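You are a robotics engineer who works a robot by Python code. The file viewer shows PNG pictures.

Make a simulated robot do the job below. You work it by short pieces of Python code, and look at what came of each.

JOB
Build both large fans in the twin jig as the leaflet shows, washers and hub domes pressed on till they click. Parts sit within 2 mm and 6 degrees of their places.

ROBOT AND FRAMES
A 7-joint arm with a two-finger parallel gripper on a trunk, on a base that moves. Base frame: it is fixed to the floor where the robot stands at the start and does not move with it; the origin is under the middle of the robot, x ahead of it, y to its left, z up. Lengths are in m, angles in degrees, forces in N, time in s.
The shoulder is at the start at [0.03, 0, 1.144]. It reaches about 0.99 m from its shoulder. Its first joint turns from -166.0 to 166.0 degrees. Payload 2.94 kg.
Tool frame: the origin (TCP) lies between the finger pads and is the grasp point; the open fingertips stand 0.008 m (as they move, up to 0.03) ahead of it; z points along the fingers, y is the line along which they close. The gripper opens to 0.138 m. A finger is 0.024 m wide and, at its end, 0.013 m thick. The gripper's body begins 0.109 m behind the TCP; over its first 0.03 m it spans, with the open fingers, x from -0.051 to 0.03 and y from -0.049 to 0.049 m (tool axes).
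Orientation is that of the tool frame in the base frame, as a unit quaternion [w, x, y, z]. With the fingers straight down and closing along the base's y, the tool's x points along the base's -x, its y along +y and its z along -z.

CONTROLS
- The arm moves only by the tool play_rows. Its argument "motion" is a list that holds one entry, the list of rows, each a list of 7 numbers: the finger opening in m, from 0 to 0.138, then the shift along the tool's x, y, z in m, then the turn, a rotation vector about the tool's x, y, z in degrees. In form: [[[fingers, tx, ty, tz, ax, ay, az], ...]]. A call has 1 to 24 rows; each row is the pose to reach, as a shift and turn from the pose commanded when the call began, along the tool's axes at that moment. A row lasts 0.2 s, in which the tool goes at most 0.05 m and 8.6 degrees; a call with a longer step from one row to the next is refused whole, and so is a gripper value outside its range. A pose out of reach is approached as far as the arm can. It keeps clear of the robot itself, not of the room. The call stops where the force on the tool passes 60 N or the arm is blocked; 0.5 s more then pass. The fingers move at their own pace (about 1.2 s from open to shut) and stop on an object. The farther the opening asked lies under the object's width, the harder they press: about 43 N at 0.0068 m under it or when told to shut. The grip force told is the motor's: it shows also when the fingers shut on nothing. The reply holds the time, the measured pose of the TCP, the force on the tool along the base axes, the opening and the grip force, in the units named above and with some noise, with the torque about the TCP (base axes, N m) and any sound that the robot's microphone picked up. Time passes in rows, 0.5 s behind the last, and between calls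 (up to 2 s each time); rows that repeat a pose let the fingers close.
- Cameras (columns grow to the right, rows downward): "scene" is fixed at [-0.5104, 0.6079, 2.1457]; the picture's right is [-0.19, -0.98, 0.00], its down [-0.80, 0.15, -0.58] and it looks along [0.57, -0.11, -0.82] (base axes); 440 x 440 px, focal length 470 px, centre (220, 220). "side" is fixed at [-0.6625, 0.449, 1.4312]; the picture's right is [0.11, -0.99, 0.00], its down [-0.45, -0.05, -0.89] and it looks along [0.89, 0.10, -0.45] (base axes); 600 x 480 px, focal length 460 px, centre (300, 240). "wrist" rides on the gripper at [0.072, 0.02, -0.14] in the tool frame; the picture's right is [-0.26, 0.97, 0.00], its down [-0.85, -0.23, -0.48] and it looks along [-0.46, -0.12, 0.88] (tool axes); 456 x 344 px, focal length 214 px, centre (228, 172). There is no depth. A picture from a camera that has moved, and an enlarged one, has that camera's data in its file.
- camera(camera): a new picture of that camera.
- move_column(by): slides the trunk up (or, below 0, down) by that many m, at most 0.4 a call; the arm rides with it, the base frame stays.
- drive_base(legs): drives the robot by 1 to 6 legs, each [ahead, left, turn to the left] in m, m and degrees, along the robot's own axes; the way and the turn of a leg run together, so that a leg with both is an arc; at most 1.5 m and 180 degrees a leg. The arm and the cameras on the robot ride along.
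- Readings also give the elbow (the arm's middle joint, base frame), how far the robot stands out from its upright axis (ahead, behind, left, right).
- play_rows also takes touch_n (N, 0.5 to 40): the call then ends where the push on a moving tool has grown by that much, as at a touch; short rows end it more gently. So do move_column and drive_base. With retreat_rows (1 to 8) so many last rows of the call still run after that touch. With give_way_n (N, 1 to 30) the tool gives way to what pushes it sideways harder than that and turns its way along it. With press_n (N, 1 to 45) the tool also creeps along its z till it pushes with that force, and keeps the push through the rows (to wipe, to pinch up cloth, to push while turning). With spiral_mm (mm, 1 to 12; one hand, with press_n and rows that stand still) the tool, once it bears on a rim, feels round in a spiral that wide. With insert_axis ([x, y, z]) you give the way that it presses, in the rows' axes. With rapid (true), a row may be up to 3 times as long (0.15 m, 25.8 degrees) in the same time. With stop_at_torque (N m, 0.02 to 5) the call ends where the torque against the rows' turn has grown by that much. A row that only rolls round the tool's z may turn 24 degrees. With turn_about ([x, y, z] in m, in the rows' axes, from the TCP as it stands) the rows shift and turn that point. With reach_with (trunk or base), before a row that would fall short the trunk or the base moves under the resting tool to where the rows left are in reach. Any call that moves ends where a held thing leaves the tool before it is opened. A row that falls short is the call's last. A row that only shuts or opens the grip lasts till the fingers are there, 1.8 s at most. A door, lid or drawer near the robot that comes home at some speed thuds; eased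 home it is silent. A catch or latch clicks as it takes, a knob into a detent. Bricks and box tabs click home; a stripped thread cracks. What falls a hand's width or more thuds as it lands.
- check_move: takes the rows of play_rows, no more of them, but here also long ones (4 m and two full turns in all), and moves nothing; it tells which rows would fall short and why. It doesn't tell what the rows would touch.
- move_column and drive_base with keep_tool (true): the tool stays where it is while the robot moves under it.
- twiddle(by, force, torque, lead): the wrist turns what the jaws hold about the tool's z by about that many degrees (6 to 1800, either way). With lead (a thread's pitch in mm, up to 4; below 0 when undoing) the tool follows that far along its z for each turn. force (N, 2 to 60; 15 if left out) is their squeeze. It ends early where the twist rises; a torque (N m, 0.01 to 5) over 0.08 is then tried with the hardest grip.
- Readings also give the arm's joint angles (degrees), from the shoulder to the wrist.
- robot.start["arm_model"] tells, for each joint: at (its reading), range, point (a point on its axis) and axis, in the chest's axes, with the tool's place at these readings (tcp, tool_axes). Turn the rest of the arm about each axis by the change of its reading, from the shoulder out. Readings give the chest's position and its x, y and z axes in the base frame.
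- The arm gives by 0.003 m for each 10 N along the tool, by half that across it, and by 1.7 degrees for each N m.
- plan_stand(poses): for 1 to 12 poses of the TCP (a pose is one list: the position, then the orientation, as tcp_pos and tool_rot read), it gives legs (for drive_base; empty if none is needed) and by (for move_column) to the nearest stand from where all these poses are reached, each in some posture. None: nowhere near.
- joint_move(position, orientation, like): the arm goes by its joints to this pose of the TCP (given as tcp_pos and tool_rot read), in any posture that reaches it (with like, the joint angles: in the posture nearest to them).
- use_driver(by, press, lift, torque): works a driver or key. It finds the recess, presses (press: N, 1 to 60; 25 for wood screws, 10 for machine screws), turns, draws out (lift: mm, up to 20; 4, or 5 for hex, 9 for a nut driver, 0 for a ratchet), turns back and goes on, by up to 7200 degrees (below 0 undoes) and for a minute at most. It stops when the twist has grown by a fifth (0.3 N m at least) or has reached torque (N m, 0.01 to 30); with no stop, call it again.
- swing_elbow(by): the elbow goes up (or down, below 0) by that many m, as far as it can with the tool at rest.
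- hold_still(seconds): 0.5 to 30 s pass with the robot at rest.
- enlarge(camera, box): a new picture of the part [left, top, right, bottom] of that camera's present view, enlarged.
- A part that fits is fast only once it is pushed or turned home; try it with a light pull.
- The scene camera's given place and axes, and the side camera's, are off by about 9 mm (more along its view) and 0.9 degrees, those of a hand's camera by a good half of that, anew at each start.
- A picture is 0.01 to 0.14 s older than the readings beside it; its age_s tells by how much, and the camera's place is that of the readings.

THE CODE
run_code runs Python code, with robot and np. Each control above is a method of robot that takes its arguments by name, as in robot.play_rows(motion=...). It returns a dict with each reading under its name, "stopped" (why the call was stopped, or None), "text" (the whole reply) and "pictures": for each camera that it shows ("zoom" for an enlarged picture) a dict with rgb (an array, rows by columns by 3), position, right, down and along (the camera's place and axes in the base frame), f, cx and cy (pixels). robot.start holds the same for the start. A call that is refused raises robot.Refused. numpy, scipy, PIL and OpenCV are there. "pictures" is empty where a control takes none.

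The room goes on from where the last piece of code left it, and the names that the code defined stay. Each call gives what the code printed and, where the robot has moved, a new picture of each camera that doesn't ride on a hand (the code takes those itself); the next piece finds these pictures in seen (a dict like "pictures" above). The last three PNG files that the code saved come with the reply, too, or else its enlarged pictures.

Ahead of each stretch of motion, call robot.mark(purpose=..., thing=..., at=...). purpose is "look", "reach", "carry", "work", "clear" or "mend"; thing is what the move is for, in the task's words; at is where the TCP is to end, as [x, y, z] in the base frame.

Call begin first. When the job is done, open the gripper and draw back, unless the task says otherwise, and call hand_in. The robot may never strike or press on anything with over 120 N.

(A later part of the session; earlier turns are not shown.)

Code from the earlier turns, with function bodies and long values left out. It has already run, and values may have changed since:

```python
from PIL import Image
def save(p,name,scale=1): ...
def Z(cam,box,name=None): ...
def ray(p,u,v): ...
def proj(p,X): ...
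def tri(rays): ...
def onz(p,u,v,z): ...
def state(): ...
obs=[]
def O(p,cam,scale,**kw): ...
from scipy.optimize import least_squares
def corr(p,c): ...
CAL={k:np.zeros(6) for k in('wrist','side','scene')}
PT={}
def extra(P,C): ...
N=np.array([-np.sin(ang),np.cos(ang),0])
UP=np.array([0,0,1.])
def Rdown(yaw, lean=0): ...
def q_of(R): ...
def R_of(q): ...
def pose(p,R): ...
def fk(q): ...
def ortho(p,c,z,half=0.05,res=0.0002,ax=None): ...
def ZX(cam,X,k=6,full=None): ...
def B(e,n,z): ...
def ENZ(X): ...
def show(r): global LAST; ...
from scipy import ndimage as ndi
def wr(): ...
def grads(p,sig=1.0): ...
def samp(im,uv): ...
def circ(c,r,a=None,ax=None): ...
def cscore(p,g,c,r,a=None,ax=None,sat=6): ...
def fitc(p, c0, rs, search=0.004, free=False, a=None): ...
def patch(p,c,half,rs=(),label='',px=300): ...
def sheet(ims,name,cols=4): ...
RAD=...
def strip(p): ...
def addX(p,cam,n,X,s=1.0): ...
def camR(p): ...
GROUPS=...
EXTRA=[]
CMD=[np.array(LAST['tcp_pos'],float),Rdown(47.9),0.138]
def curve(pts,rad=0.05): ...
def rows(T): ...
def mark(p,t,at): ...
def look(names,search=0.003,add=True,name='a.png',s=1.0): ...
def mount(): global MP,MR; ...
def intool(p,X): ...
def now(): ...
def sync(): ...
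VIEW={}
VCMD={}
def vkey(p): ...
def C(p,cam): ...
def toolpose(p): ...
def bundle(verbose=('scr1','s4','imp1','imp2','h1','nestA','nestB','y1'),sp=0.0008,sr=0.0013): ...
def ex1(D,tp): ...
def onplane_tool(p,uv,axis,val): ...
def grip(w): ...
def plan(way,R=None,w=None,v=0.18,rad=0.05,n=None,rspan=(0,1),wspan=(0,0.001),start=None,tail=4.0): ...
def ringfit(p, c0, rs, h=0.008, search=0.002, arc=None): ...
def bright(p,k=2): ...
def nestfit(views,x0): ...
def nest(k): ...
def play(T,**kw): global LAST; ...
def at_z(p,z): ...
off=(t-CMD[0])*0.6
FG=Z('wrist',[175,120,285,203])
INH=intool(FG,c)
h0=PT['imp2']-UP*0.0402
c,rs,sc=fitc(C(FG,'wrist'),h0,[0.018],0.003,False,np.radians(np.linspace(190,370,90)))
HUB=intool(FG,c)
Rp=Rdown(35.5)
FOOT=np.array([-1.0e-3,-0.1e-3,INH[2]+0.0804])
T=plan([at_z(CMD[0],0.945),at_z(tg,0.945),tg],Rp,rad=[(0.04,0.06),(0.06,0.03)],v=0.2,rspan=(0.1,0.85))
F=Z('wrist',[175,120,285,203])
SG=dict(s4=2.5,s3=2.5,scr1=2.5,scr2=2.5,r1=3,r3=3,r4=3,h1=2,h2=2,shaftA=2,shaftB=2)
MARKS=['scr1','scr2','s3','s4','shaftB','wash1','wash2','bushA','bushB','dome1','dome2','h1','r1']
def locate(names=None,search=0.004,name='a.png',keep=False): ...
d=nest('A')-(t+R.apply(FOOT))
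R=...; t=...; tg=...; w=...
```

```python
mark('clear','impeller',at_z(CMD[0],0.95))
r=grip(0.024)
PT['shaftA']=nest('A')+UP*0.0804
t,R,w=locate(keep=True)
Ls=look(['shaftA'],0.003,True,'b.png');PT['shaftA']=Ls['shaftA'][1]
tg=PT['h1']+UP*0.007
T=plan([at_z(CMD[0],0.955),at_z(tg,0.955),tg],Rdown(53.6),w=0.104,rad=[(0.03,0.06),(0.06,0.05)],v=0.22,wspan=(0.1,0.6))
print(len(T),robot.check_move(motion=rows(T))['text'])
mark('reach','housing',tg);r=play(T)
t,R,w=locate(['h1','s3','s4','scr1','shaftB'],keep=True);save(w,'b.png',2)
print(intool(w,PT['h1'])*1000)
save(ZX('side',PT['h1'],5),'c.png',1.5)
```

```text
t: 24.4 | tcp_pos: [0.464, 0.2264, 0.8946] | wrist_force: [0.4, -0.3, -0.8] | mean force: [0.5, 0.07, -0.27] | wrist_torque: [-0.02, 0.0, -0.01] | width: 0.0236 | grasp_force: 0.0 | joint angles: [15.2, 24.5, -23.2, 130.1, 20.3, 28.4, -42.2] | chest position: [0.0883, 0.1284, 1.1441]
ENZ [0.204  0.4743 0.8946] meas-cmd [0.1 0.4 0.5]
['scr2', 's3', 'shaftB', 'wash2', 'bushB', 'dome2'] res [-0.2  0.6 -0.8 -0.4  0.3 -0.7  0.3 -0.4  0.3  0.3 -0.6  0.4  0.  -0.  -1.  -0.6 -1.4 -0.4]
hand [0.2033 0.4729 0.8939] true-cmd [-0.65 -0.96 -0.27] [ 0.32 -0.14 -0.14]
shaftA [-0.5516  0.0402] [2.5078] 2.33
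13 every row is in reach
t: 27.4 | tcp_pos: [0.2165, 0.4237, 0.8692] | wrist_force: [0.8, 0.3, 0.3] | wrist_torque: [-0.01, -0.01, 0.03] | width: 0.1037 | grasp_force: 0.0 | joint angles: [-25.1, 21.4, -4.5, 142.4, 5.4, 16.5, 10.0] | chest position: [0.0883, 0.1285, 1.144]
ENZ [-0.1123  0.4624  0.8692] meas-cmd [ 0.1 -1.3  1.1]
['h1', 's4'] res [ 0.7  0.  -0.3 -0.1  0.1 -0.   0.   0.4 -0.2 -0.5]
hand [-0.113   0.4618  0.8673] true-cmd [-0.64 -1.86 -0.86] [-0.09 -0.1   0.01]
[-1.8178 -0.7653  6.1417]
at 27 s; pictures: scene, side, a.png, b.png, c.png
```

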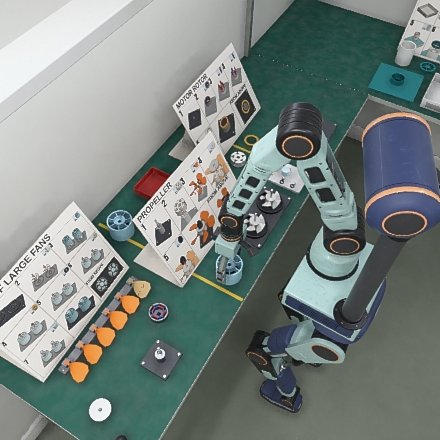

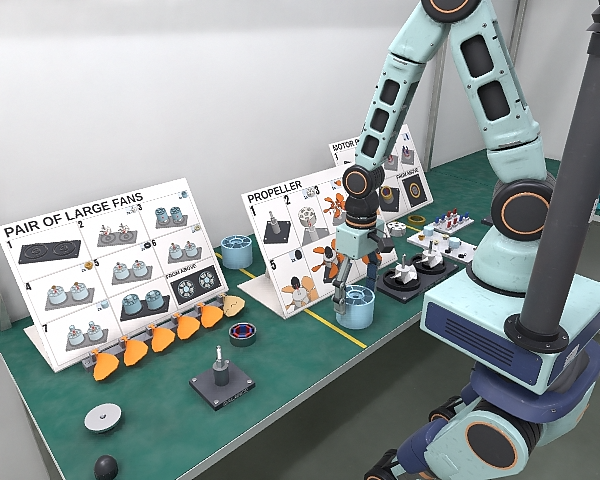

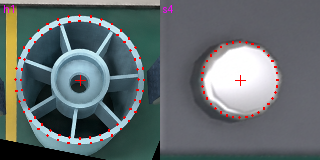

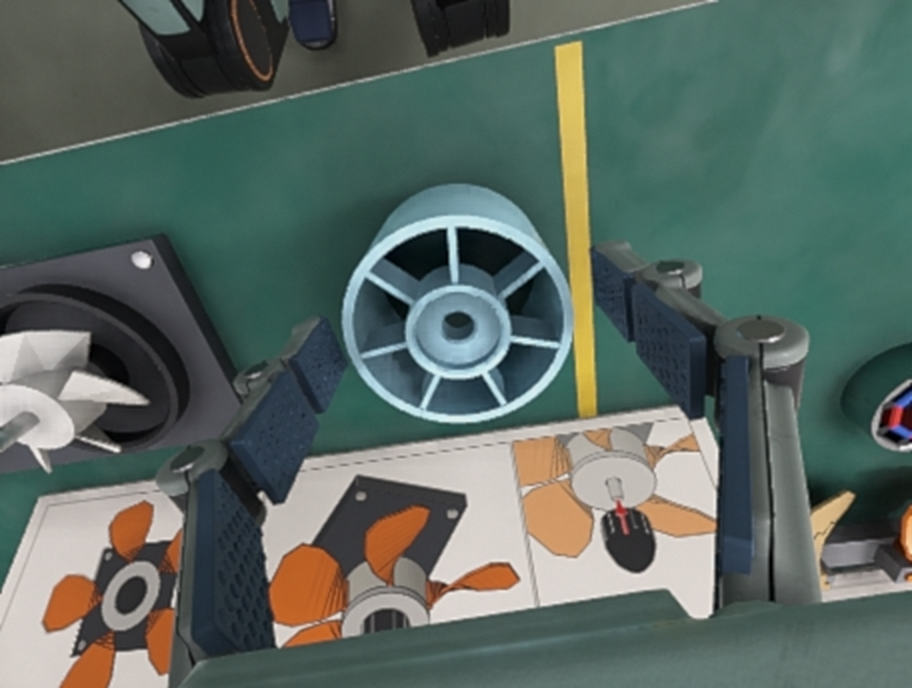

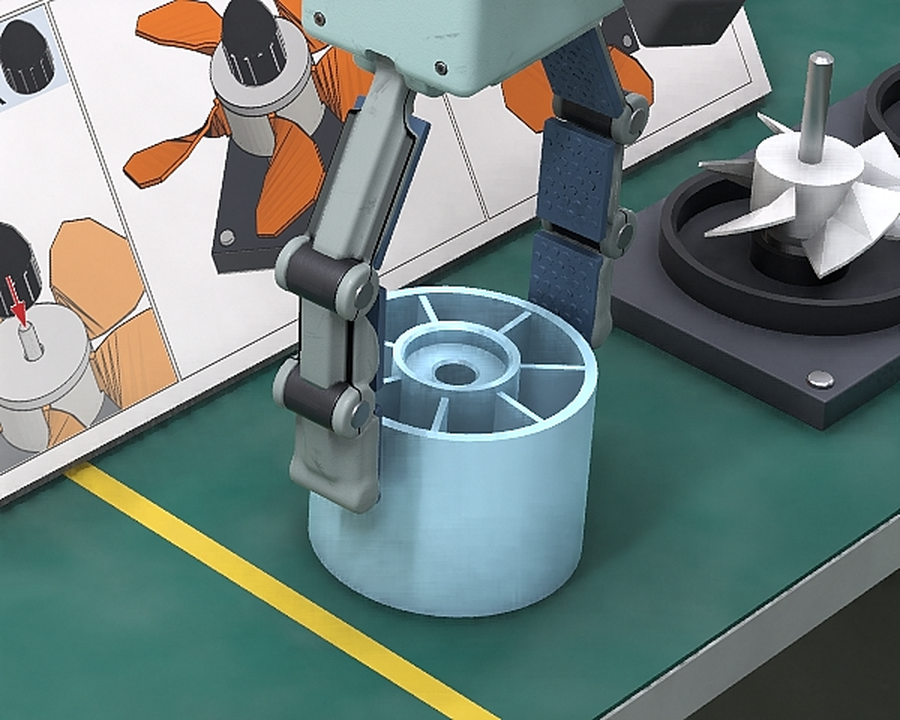

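```python
HP=ZX('wrist',PT['h1'],5);p=C(HP,'wrist')
c,rs,sc=fitc(p,PT['h1'],[0.019,0.016],0.002,True);print(ENZ(c-PT['h1'])*1000,rs,sc)
def rzmap(p,c,rr,zz,a=None):
    g=grads(p,1.0);return np.array([[cscore(p,g,c+UP*z,r,a) for r in rr] for z in zz])
def peaks(M,rr,zz,n=6):
    mx=(M==ndi.maximum_filter(M,5));I=np.argwhere(mx);I=sorted(I,key=lambda i:-M[tuple(i)])[:n]
    return [(round(rr[j]*1000,1),round(zz[i]*1000,1),round(float(M[i,j]),2)) for i,j in I]
rr=np.arange(0.005,0.02,0.0002);zz=np.arange(-0.03,0.003,0.0004)
print(np.array(peaks(rzmap(p,c,rr,zz),rr,zz,8)))
save(HP,'c.png',1.5)
tg=PT['h1']-UP*0.002;off=(t-CMD[0])*0.6
mark('reach','housing',tg)
T=plan([tg-off],v=0.04);T+=[(T[-1][0],T[-1][1],0.079)]
r=play(T)
t,R,w=locate(['h1','s3','s4','scr1','shaftB'])
def fit_inhand(c0,rs,k=2.6,search=0.004,free=True,a=None):
    t,R,w=now();X=t+R.apply(c0);p0=ZX('wrist',X,k,w);p=C(p0,'wrist');c,rr,sc=fitc(p,X,rs,search,free,a)
    print('in hand',intool(p0,c)*1000,np.array(rr)[:,0]*1000,round(sc,2));return intool(p0,c),p0,patch(p,c,np.array(rr)[:,0].max()*1.2+0.004,rr,'',400)
INH,FG,im=fit_inhand(intool(w,PT['h1']),[0.042,0.038,0.019,0.016]);save(FG,'b.png',1.5)
```

```text
[0.5666 0.8796 0.    ] [(np.float64(0.01928906832507496), 0), (np.float64(0.0154612158824147), 0)] 4.383334768893745
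[[19.2   0.    2.87]
 [ 6.2  -7.2   2.74]
 [16.   -1.2   1.9 ]
 [ 7.4  -6.    1.8 ]
 [17.    0.    1.67]
 [17.8   2.8   1.32]
 [17.8  -4.4   1.26]
 [15.2  -4.8   1.17]]
t: 29.1 | tcp_pos: [0.2169, 0.4239, 0.8597] | wrist_force: [-0.5, 0.3, 0.5] | wrist_torque: [0.02, -0.02, 0.0] | width: 0.0822 | grasp_force: 16.8 | joint angles: [-24.2, 23.2, -3.9, 142.1, 5.7, 15.0, 9.3] | chest position: [0.0882, 0.1284, 1.144]
ENZ [-0.1121  0.4628  0.8597] meas-cmd [-0.1 -2.   0.1]
['h1', 's4'] res [ 0.2 -0.4  0.2  0.1  0.   0.2 -0.   1.  -0.3  0.5]
hand [-0.1122  0.4638  0.8587] true-cmd [-0.21 -1.02 -0.96] [-0.13 -0.15 -0.13]
in hand [-0.3208  0.0172 -2.4476] [42.0472 38.3436 19.6951 15.8518] 9.91
at 29 s; pictures: scene, side, c.png, a.png, b.png
```

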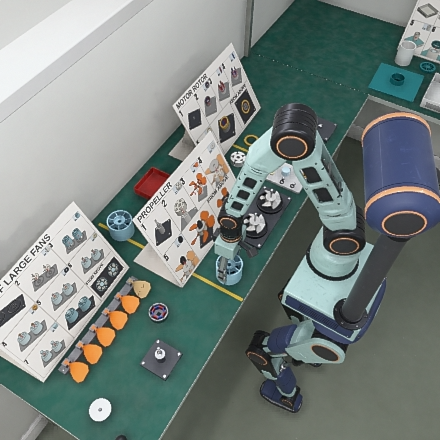

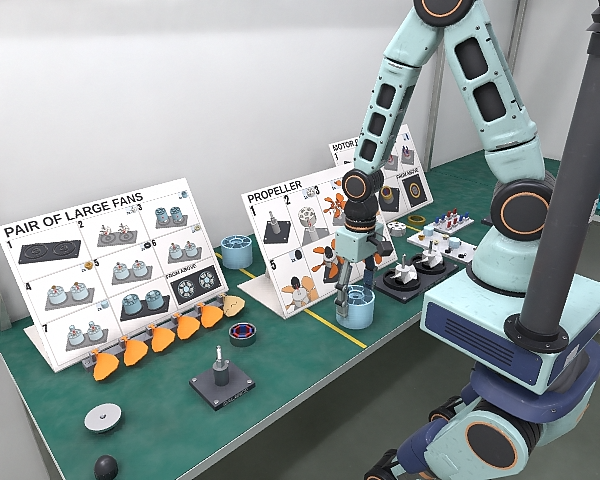

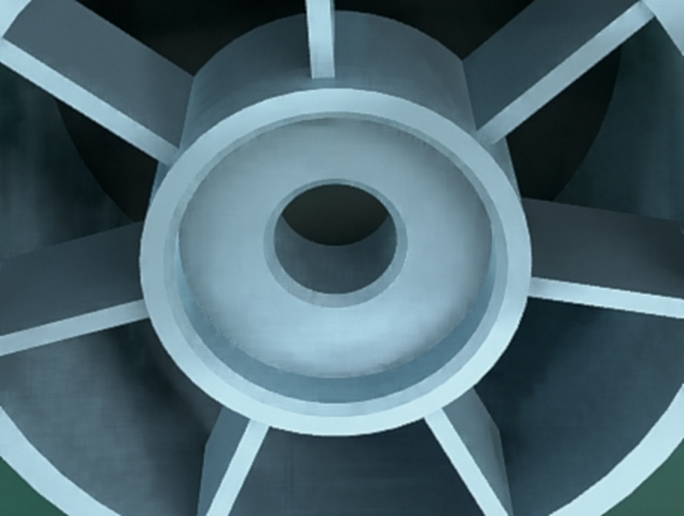

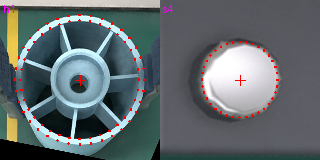

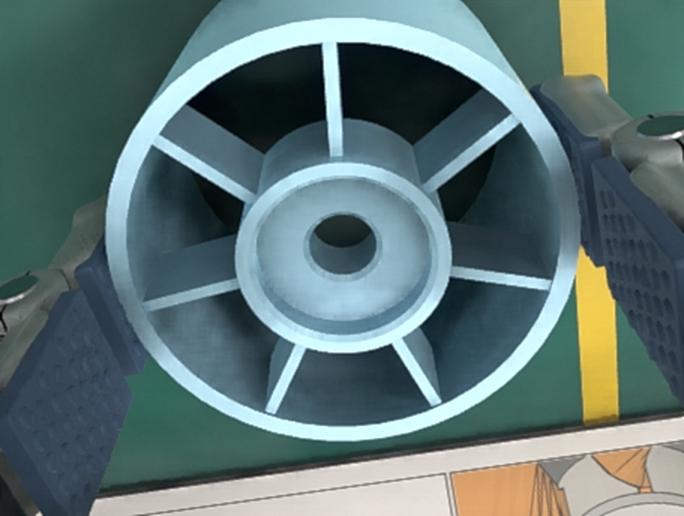

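```python
MARKS=['scr1','scr2','s3','s4','shaftB','wash1','wash2','bushA','bushB','dome1','dome2','r1']
Rp=Rdown(49.1);FOOT=INH+[0,0,0.065]
tg=nest('A')+UP*0.050-Rp.apply(FOOT)
T=plan([at_z(CMD[0],0.972),at_z(tg,0.972),tg],Rp,w=0.0758,rad=[(0.07,0.07),(0.02,0.025)],v=0.18,rspan=(0.1,0.85),tail=5)
print(len(T),robot.check_move(motion=rows(T))['text'])
mark('carry','housing',tg);r=play(T)
t,R,w=locate(keep=True)
I2,F,im=fit_inhand(INH,[0.042,0.038,(0.019,0.002)])
print('foot-nest',ENZ(t+R.apply(FOOT)-nest('A'))*1000)
Image.fromarray(np.hstack([FG['rgb'],F['rgb'],w['rgb']]).astype(np.uint8)).save('b.png')
save(ZX('side',PT['nestA']+UP*0.05,5),'c.png',1.5)
```

```text
17 every row is in reach
t: 32.7 | tcp_pos: [0.4639, 0.2243, 0.9215] | wrist_force: [-1.0, 0.1, 0.0] | wrist_torque: [0.01, -0.02, -0.02] | width: 0.0822 | grasp_force: 40.8 | joint angles: [11.7, 21.3, -27.4, 129.2, 18.1, 32.9, -54.1] | chest position: [0.0883, 0.1285, 1.1443]
ENZ [0.2053 0.4726 0.9215] meas-cmd [ 0.6 -1.7  0.3]
['scr2', 's3', 's4', 'shaftB', 'wash2', 'bushB', 'dome2'] res [-0.5  0.5 -0.  -0.1 -0.4 -0.4  0.5 -0.2  0.5 -0.4  0.3  0.5 -0.5  0.2 -0.2  0.8 -0.9  1.2  0.8  0. ]
hand [0.2052 0.474  0.9199] true-cmd [ 0.43 -0.3  -1.38] [ 0.2  -0.12  0.04]
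in hand [-0.1305  0.0243 -2.4483] [42.0078 38.3631 19.0672] 8.34
foot-nest [ 0.5638 -0.0801 48.6172]
at 33 s; pictures: scene, side, a.png, b.png, c.png
```

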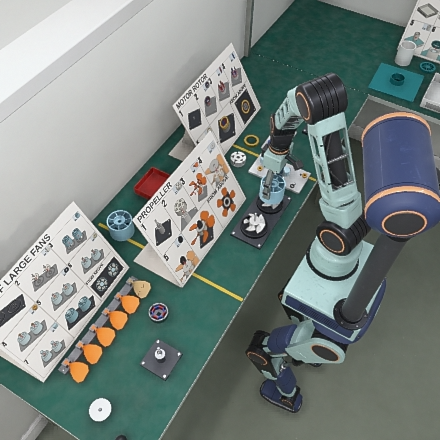

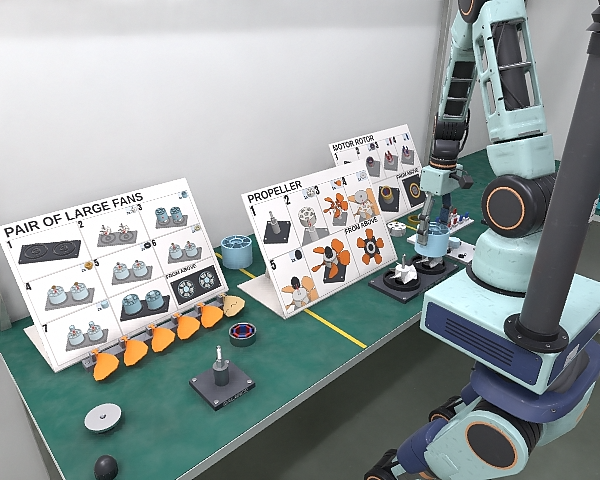

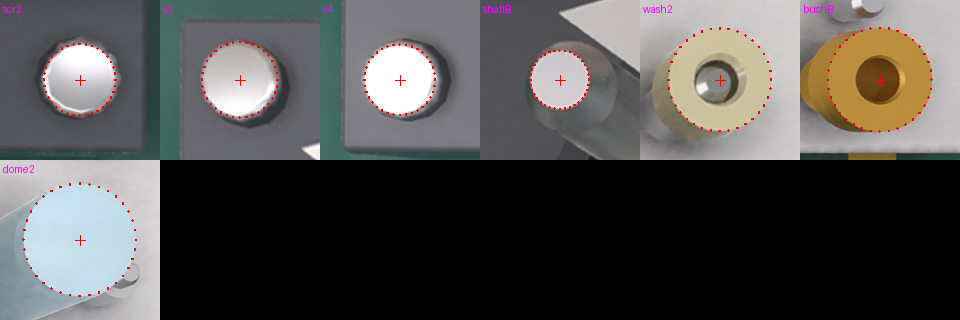

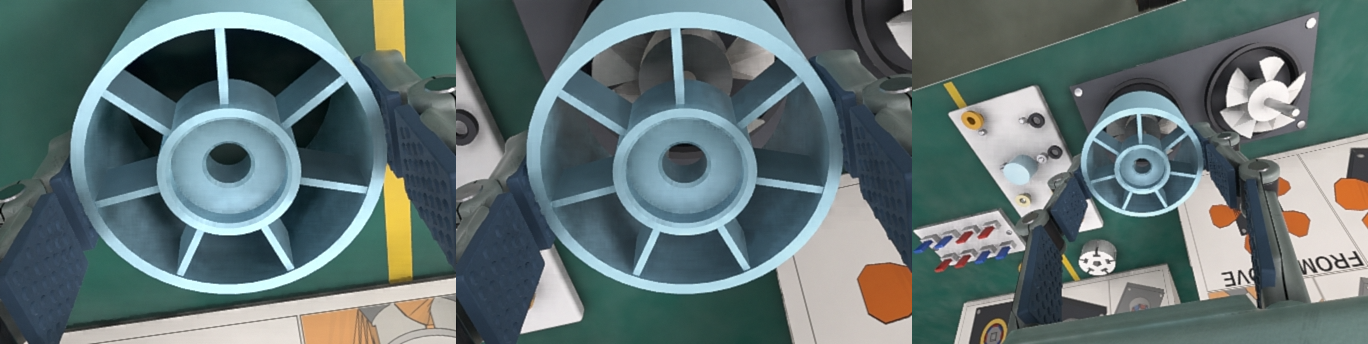

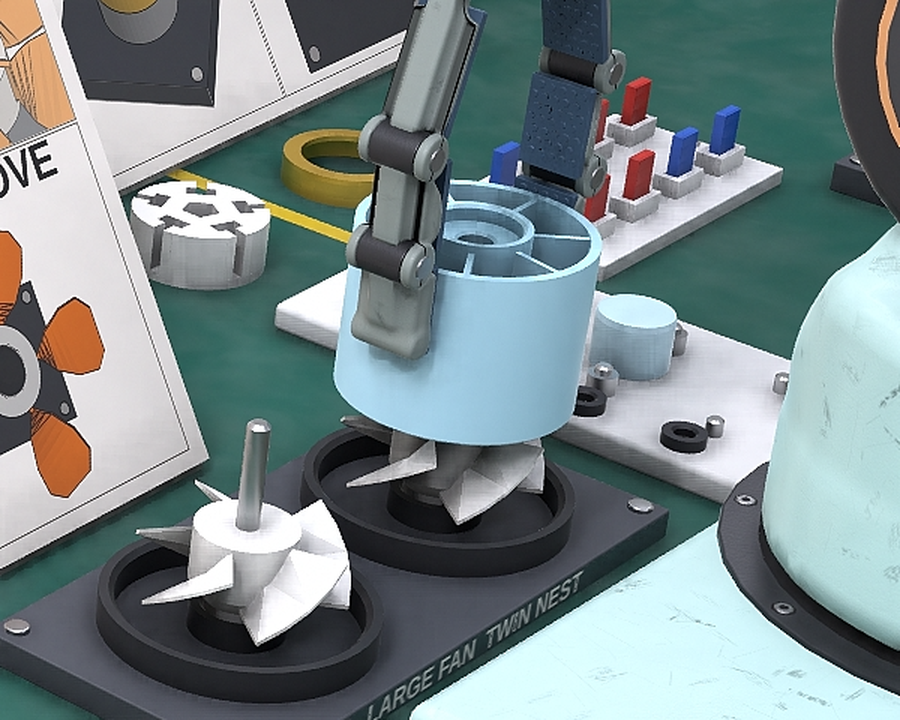

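```python
FOOT=I2+[0,0,0.065]
d=nest('A')-(t+R.apply(FOOT));print(ENZ(d)*1000)
tg=CMD[0]+d*[0.5,0.5,1]-UP*0.002
mark('carry','housing',tg)
r=play(plan([tg+UP*0.04,tg],v=0.025,rad=0.002,tail=3),touch_n=6)
t,R,w=locate();print('foot-nest',ENZ(t+R.apply(FOOT)-nest('A'))*1000)
I2,F,im=fit_inhand(INH,[0.042,0.038,(0.019,0.002)]);save(F,'b.png',1.5)
save(ZX('side',PT['nestA']+UP*0.03,6),'c.png',1.5)
```

```text
[ -0.5562   0.2703 -48.6172]
t: 35.9 | tcp_pos: [0.4647, 0.2245, 0.8721] | wrist_force: [0.9, 0.1, 1.3] | wrist_torque: [0.0, 0.0, -0.03] | width: 0.0822 | grasp_force: 41.0 | joint angles: [16.9, 28.3, -21.5, 129.8, 24.1, 25.5, -59.4] | chest position: [0.0882, 0.1284, 1.1443] | stopped in row 13: the force on the tool changed by as much as was asked; the commanded pose now lies on the row's line, as far along as the tool got
ENZ [0.2058 0.4733 0.8721] meas-cmd [ 1.3 -1.1  0. ]
['scr2', 's3', 's4', 'shaftB', 'wash2', 'bushB', 'dome2'] res [-0.2  0.7 -0.3 -0.1 -1.1  0.6  1.3 -0.   0.  -0.4  0.8 -0.3 -1.1  0.1 -0.5 -0.1  0.6  0.8  0.1  0.8]
hand [0.2051 0.474  0.8708] true-cmd [ 0.67 -0.43 -1.32] [ 0.11 -0.08  0.04]
foot-nest [ 0.4695 -0.3692 -0.4527]
in hand [-0.1628  0.052  -2.4479] [41.9825 38.304  19.0625] 8.69
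at 36 s; pictures: scene, side, a.png, b.png, c.png
```

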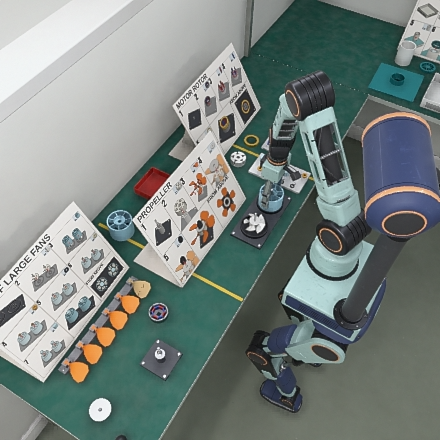

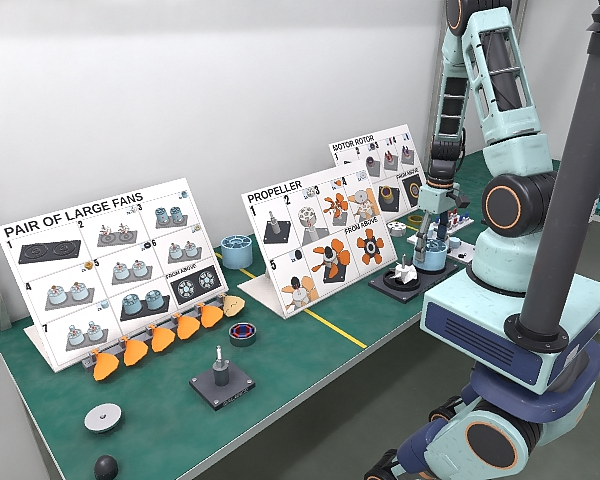

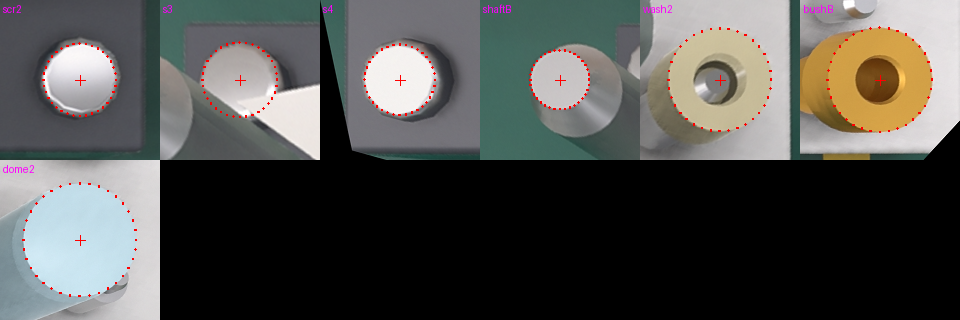

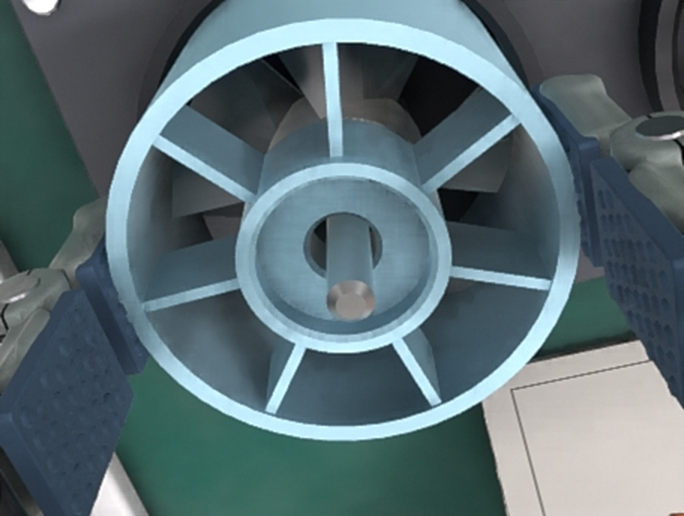

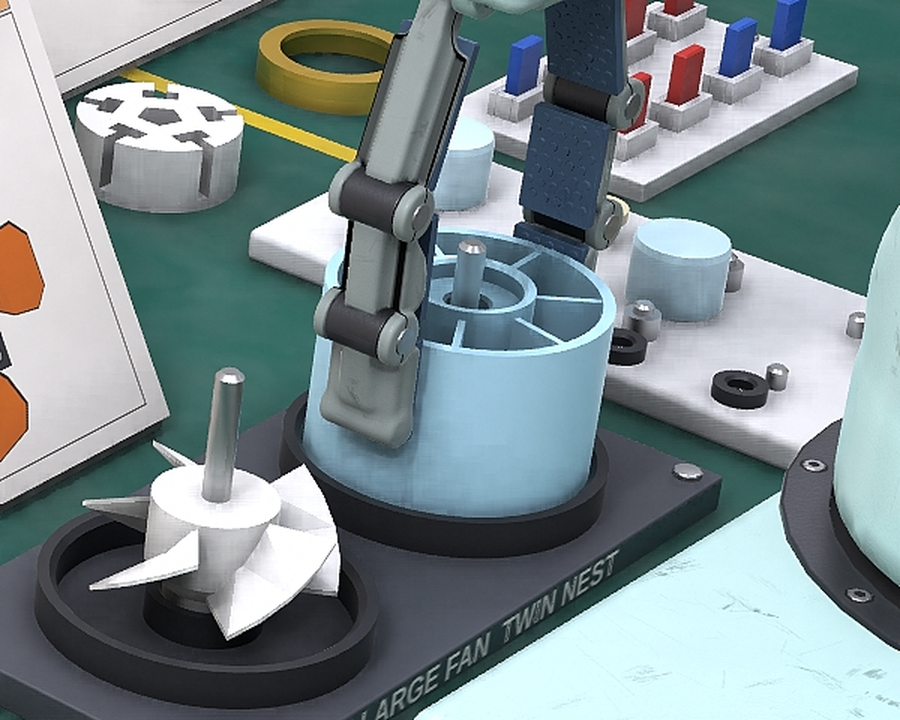

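```python
RAD['hubA']=RAD['hubB']=[0.019]
def hubfit(k,cam='wrist',add=True):
    c0=nest(k)+UP*0.0667;p0=ZX(cam,c0+UP*0.003,5.5);p=C(p0,cam)
    c,rs,sc=fitc(p,c0,[(0.019,0),(0.00615,-0.0072)],0.003,True)
    s,r2,sc2=fitc(p,PT['shaft'+k],[0.0025],0.003,True)
    print(k,'hub',ENZ(c),np.array(rs)[:,0]*1000,round(sc,1),'shaft',ENZ(s),r2[0][0]*1000,round(sc2,1),'shaft-hub',ENZ(s-c)*1000)
    return c,s,patch(p,c,0.024,rs,k,400)
c,s,im=hubfit('A');im.save('a.png')
bundle(['shaftA','shaftB','h2','propTL','propTR','fanTR','propBack','s4'])
c,s,im=hubfit('A')
tg=PT['h2']+UP*0.007
T=plan([at_z(CMD[0],1.0),B(0.03,0.60,1.13),at_z(tg-N*0.01,1.13),tg],Rdown(53.6),w=0.1,rad=[(0.07,0.08),(0.08,0.08),(0.05,0.06)],v=0.23)
print(len(T),robot.check_move(motion=rows(T))['text'])
```

```text
A hub [0.2051 0.4741 0.8754] [19.0077  6.2002] 4.0 shaft [0.2041 0.4746 0.8891] 2.476384795320983 1.3 shaft-hub [-0.9515  0.5403 13.7   ]
wrist [-10.6812   2.4655   3.4613  -2.0942   0.4375   8.9393] [1.28 1.08 1.07 0.28 0.43 1.06]
fanTR [-0.267   0.899   1.0662] [5.86 2.79 4.09]
h2 [-0.1528  0.8636  0.861 ] [1.15 0.91 1.03]
propBack [-0.2337  0.7532  0.8045] [6.8  2.65 6.27]
propTL [-0.2252  0.7233  1.0588] [5.48 2.18 3.97]
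propTR [0.1965 0.7135 1.0592] [8.08 2.68 4.72]
s4 [0.0274 0.4256 0.8103] [0.53 0.45 1.02]
shaftB [0.0859 0.4751 0.8908] [1.17 4.48 6.13]
view 5 true-cmd [-0.07 -0.83  0.14] [-0.15  0.12 -0.11] corr [-0.2 -0.3  0.   0.2  0.2 -0.3]
view 6 true-cmd [-0.4  -0.36 -0.31] [-0.11 -0.2  -0.18] corr [ 0.  -0.2 -0.2  0.1  0.2  0.2]
view 7 true-cmd [ 1.07 -0.25 -1.75] [ 0.17  0.06 -0.15] corr [ 0.8 -0.3 -0.  -0.5 -1.1  0.3]
view 8 true-cmd [-0.37 -0.66 -0.29] [ 0.31 -0.13 -0.16] corr [ 0.3 -0.3 -0.7 -0.6 -0.9 -0.1]
view 9 true-cmd [-0.45 -1.68 -0.88] [-0.09 -0.1   0.01] corr [ 0.  -0.1  0.   0.3  0.  -0.3]
view 10 true-cmd [ 0.72 -0.1  -1.36] [ 0.21 -0.1   0.04] corr [-0.3  1.1 -0.5  0.8  0.9  0.1]
bad []
A hub [0.2051 0.4741 0.8754] [18.9969  6.1996] 4.0 shaft [0.2041 0.4746 0.8891] 2.4743664446969413 1.3 shaft-hub [-0.9538  0.5191 13.7165]
24 every row is in reach
at 36 s; pictures: scene, side, a.png
```

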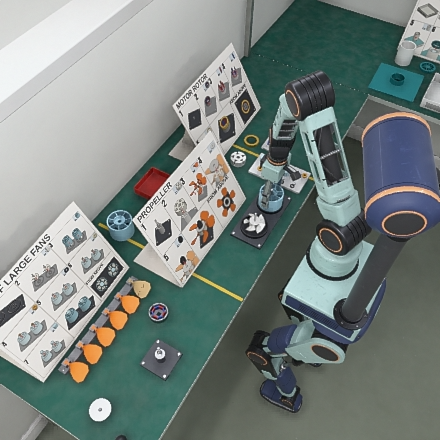

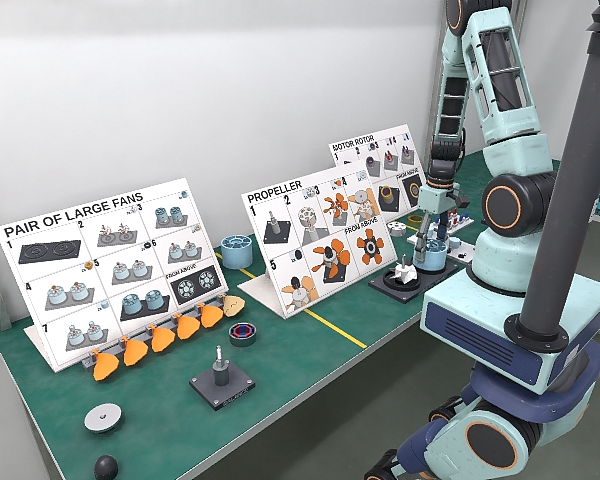

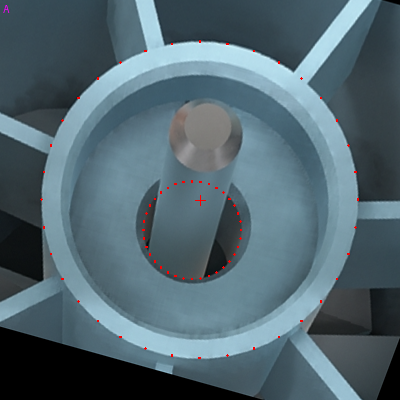

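```python
GROUPS.append(('shaftA','shaftB'))
EXTRA.append(lambda D,tp:[(D['shaftB'][2]-D['s4'][2]-0.0787)/0.0004])
PT['shaftB']=nest('B')+B(-0.0001,0.0005,0.0804)
tg=CMD[0]+B(-0.0008,0.00045,-0.0003)
mark('carry','housing',tg)
T=plan([tg],n=2);T+=[(T[-1][0],T[-1][1],0.099)]
r=play(T)
t,R,w=locate(['scr2','s4','shaftB','wash2','bushB','dome2'],keep=True);c,s,im=hubfit('A');im.save('b.png');PT['hubA']=c
def rectdist(P,a,b,c):
    u,v=b-a,c-a;x=np.clip((P-a)@u/(u@u),0,1);y=np.clip((P-a)@v/(v@v),0,1)
    return np.linalg.norm(P-a-x[:,None]*u-y[:,None]*v,axis=1).min()
def clear(T,load=False):
    out=[]
    for p,R,wd in T:
        pts=[[x,s*y,z] for x in(-.015,.015) for s in(-1,1) for y in(wd/2,wd/2+.025) for z in np.linspace(-.06,.03,5)]
        pts+=[[x,y,z] for x in(-.055,0,.05) for y in(-.06,0,.06) for z in np.linspace(-.3,-.105,8)]+[[.095,y,z] for y in(0,.04) for z in(-.125,-.17)]
        if load: pts+=[[.043*np.cos(a),.043*np.sin(a),z] for a in np.linspace(0,6.28,16) for z in(0,.035,.068)]
        P=p+R.apply(pts)
        out.append([rectdist(P,PT['propBL'],PT['propBR'],PT['propTL']),rectdist(P,PT['fanBR'],PT['fanBL'],PT['fanTR']),0.975-(P@N).max()])
    return np.array(out)
tg=PT['h2']+UP*0.035
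T=plan([at_z(CMD[0],1.0),B(0.03,0.60,1.13),at_z(tg-N*0.01,1.13),tg],Rdown(53.6),w=0.102,rad=[(0.07,0.08),(0.08,0.08),(0.07,0.08)],v=0.24,wspan=(0.2,0.21))
print(len(T),robot.check_move(motion=rows(T))['text'],clear(T).min(0))
```

```text
t: 36.7 | tcp_pos: [0.4646, 0.227, 0.8723] | wrist_force: [0.0, 0.1, 0.1] | wrist_torque: [-0.03, -0.02, 0.03] | width: 0.0989 | grasp_force: 0.0 | joint angles: [16.7, 28.2, -21.5, 129.9, 24.1, 25.4, -59.2] | chest position: [0.0882, 0.1284, 1.1443]
ENZ [0.2041 0.4751 0.8723] meas-cmd [0.4 0.2 0.5]
['scr2', 's4', 'shaftB', 'bushB', 'dome2'] res [ 0.   0.4 -0.7 -0.   0.4 -0.   0.2 -0.2 -0.3 -0.  -0.2 -0.2  0.1 -0.2 -0.4  0.3]
hand [0.2041 0.4744 0.8711] true-cmd [ 0.46 -0.47 -0.73] [ 0.2  -0.04  0.02]
A hub [0.2041 0.4746 0.8754] [19.0005  6.2062] 4.0 shaft [0.2044 0.4749 0.8891] 2.4750602696577153 1.2 shaft-hub [ 0.3079  0.3162 13.7165]
22 every row is in reach [0.042  0.0371 0.052 ]
at 37 s; pictures: scene, side, a.png, b.png
```

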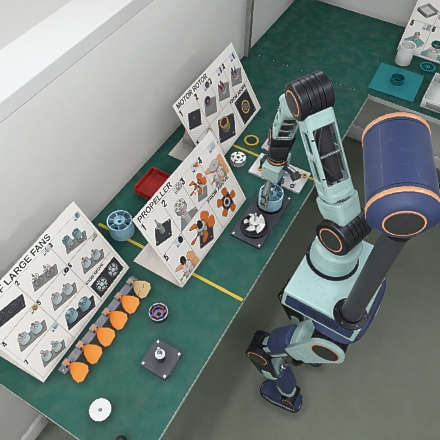

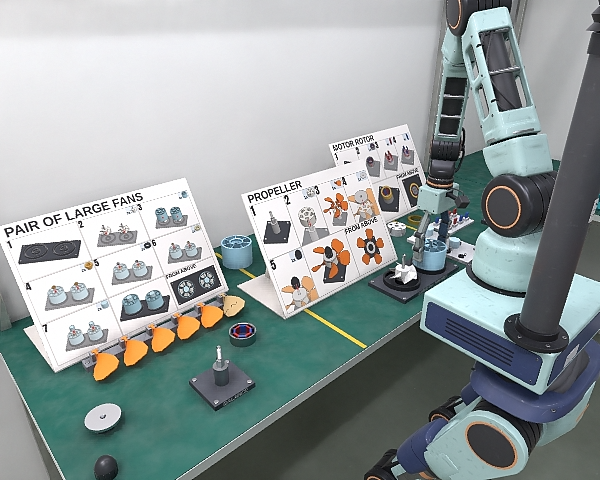

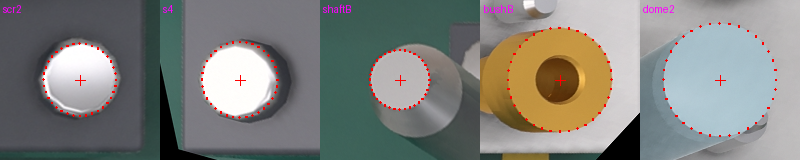

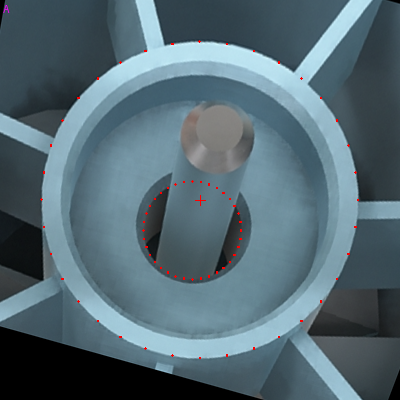

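```python
SH=np.array(LAST['chest position'])+0.03*np.array(LAST['chest axes'][0])
def stretch(T): return np.array([np.linalg.norm(p+R.apply([0,0,-0.272])-SH) for p,R,_ in T])
T=plan([at_z(CMD[0],1.0),B(0.03,0.60,1.13),B(-0.14,0.825,1.13),at_z(tg,0.95),tg],Rdown(53.6),w=0.102,rad=[(0.07,0.08),(0.08,0.08),(0.07,0.07),0.03],v=0.24,wspan=(0.2,0.21))
ck=robot.check_move(motion=rows(T))['text'];print(len(T),ck,clear(T).min(0),stretch(T))
if ck=='every row is in reach' and clear(T).min()>0.03:
    mark('reach','housing',tg);r=play(T);print(ENZ(r['elbow']))
    L=look(['h2'],0.006,True);w=wr();save(w,'b.png',2);print(intool(w,L['h2'][1])*1000)
    Z('side',[130,60,430,300],'c.png')
```

```text
22 every row is in reach [0.0411 0.0381 0.052 ] [0.364  0.3657 0.3729 0.3845 0.3984 0.4146 0.4346 0.4586 0.4866 0.5174 0.5495 0.583  0.618  0.6542 0.6835 0.6939 0.6927 0.6937 0.6951 0.6936 0.6929 0.6928]
t: 41.6 | tcp_pos: [0.4494, 0.7531, 0.8973] | wrist_force: [-0.1, 0.3, -0.6] | wrist_torque: [0.0, 0.02, 0.02] | width: 0.1015 | grasp_force: 0.1 | joint angles: [-17.1, 69.3, -12.9, 39.0, 12.5, 72.5, 3.1] | chest position: [0.0881, 0.1284, 1.1446]
ENZ [-0.1506  0.864   0.8973] meas-cmd [2.2 0.3 1.3]
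[-0.1035  0.5236  1.2392]
h2 [0.9568 0.0654] [42.019  38.2873] 6.22
[ 1.0382  0.7574 33.5178]
at 42 s; pictures: scene, side, a.png, b.png, c.png
```

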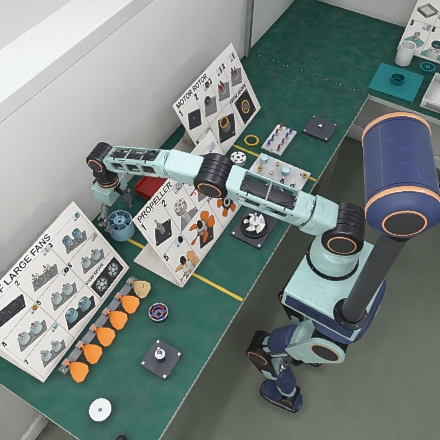

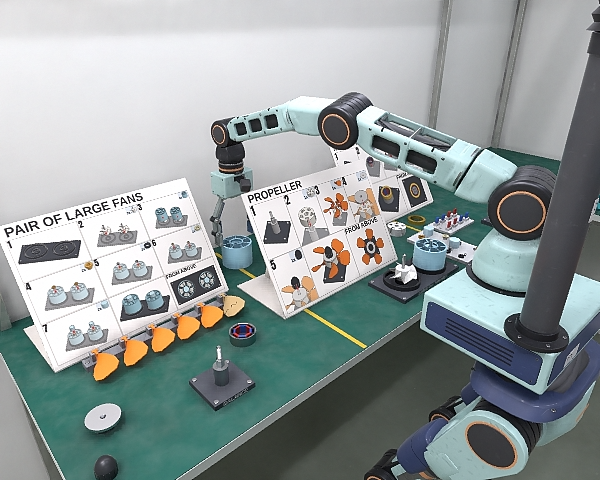

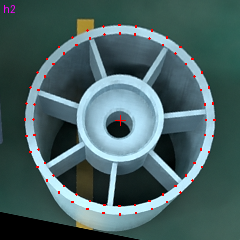

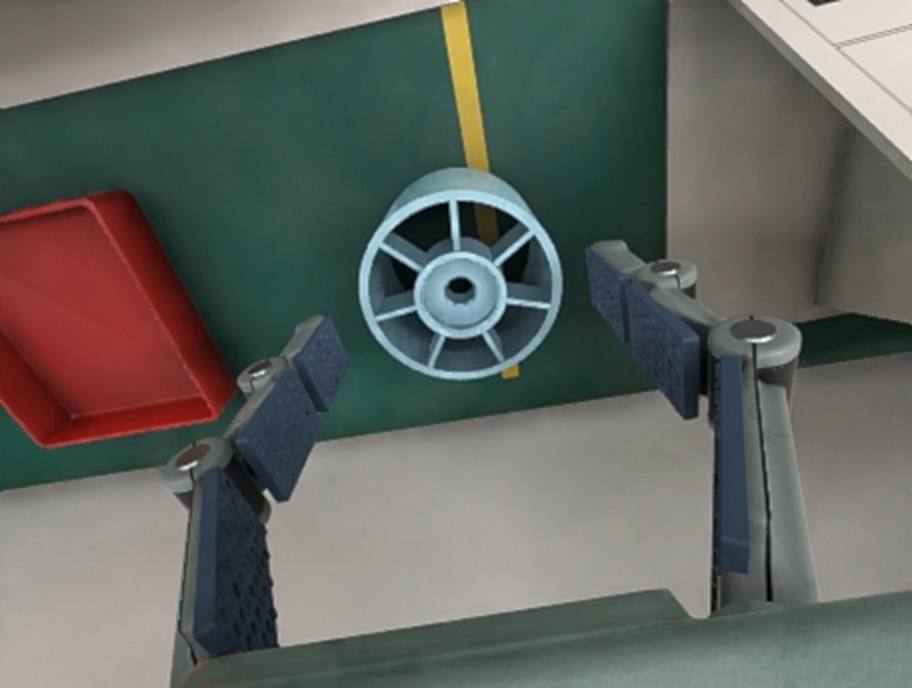

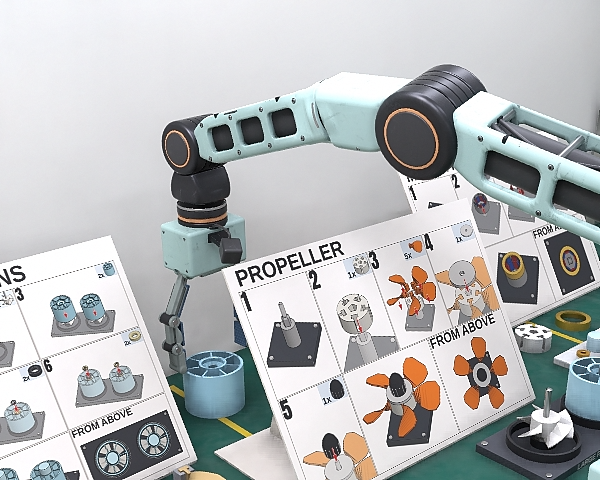

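```python
t,R=toolpose(w);X=L['h2'][1];PT['h2']=X.copy();d=X-t
tg=CMD[0]+d*[0.6,0.6,1]-UP*0.001
mark('reach','housing',tg)
T=plan([tg],v=0.07);T+=[(T[-1][0],T[-1][1],0.076)]
r=play(T)
def housing_inhand(c0):
    # depth from the known radii of the rim
    t,R,w=now();X=t+R.apply(c0);p0=ZX('wrist',X,2.6,w);p=C(p0,'wrist')
    for i in range(2):
        c,rr,sc=fitc(p,X,[0.042,0.0383,(0.019,0.002)],0.004,True);k=(0.042+0.03833)/(rr[0][0]+rr[1][0]);X=p['position']+(c-p['position'])*k
    print('in hand',intool(p0,X)*1000,np.array(rr)[:,0]*1000,round(sc,2));return intool(p0,X),p0
INH,FG=housing_inhand([0,0,-0.002]);save(FG,'b.png',1.5)
Rp=Rdown(49.1);FOOT=INH+[0,0,0.065]
tg=nest('B')+UP*0.050-Rp.apply(FOOT)
T=plan([at_z(CMD[0],0.96),B(-0.14,0.82,1.17),B(0.04,0.58,1.17),at_z(tg,1.02),tg],Rp,rad=[0.03,(0.07,0.07),(0.08,0.08),(0.06,0.05)],v=0.24,tail=5)
print(len(T),robot.check_move(motion=rows(T))['text'],clear(T,True).min(0),stretch(T).max())
```

```text
t: 43.8 | tcp_pos: [0.4483, 0.754, 0.8615] | wrist_force: [0.3, 0.5, -0.9] | wrist_torque: [-0.01, 0.02, 0.0] | width: 0.0839 | grasp_force: 42.6 | joint angles: [-17.0, 71.8, -12.5, 39.7, 12.5, 69.3, 3.0] | chest position: [0.0882, 0.1284, 1.1446]
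ENZ [-0.152   0.8639  0.8615] meas-cmd [1.1 0.9 0. ]
in hand [ 0.1458 -0.0263 -0.394 ] [42.0232 38.3093 19.0582] 8.69
22 every row is in reach [0.0431 0.0504 0.0527] 0.7011720828459246
at 44 s; pictures: scene, side, b.png
```

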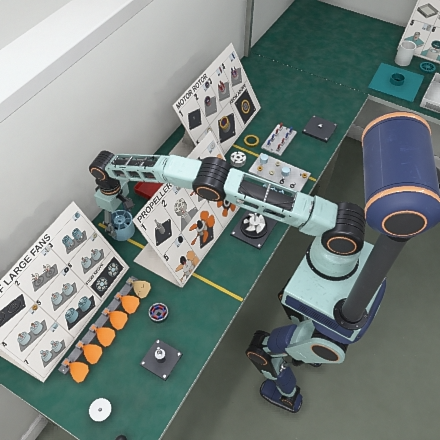

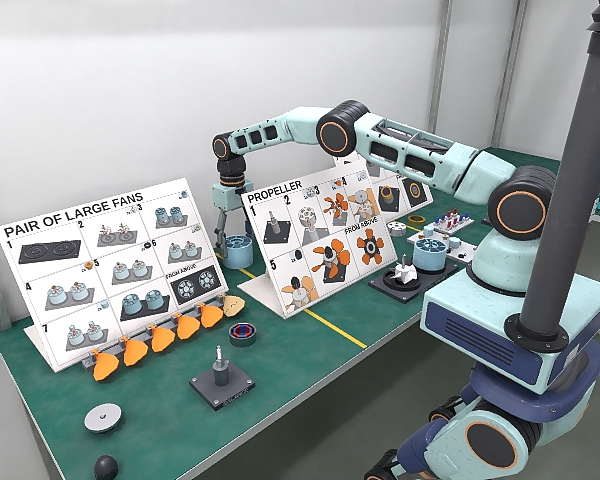

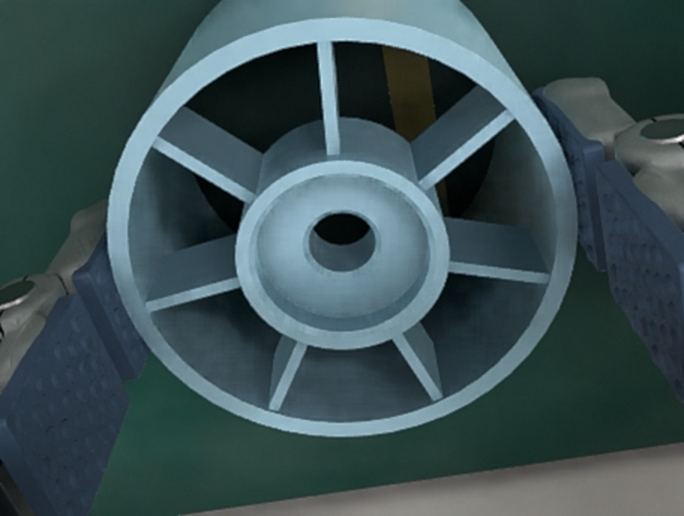

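```python
Rp=Rdown(48.2);tg=nest('B')+UP*0.052-Rp.apply(FOOT)
T=plan([at_z(CMD[0],0.96),B(-0.14,0.82,1.17),B(0.04,0.58,1.17),at_z(tg,1.03),tg],Rp,rad=[0.03,(0.07,0.07),(0.08,0.08),(0.06,0.05)],v=0.22,tail=5)
assert len(T)<=24
mark('carry','housing',tg);r=play(T)
MARKS=['scr1','scr2','s3','s4','shaftA','hubA','wash1','wash2','bushA','bushB','dome1','dome2','r1']
t,R,w=locate(keep=True)
I2,F=housing_inhand(INH);FOOT=I2+[0,0,0.065]
print('foot-nest',ENZ(t+R.apply(FOOT)-nest('B'))*1000)
Image.fromarray(np.hstack([FG['rgb'],F['rgb'],w['rgb']]).astype(np.uint8)).save('b.png')
save(ZX('side',PT['nestB']+UP*0.05,5),'c.png',1.5)
```

```text
t: 48.8 | tcp_pos: [0.376, 0.3058, 0.9257] | wrist_force: [0.0, 0.2, 0.4] | wrist_torque: [0.01, -0.03, 0.0] | width: 0.0839 | grasp_force: 41.7 | joint angles: [-4.8, 13.4, -23.6, 139.2, 10.8, 28.8, -28.0] | chest position: [0.0882, 0.1284, 1.144]
ENZ [0.0855 0.477  0.9257] meas-cmd [0.8 1.6 0.4]
['scr2', 's4', 'shaftA', 'hubA', 'wash1', 'wash2', 'bushA', 'dome1', 'dome2'] res [-0.1 -0.2  0.4  0.2  0.4 -0.7 -0.7  0.1  0.4  0.   0.5 -0.2  0.5 -0.1 -0.6  0.5 -0.2  0.2  0.   0.2  0.   0.2 -0.7 -0.4]
hand [0.0842 0.4768 0.924 ] true-cmd [-0.5   1.33 -1.3 ] [ 0.02 -0.2  -0.08]
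in hand [ 0.1189 -0.0245 -0.3313] [42.0001 38.3307 19.0519] 8.34
foot-nest [-0.2806  1.3872 50.6402]
at 49 s; pictures: scene, side, a.png, b.png, c.png
```

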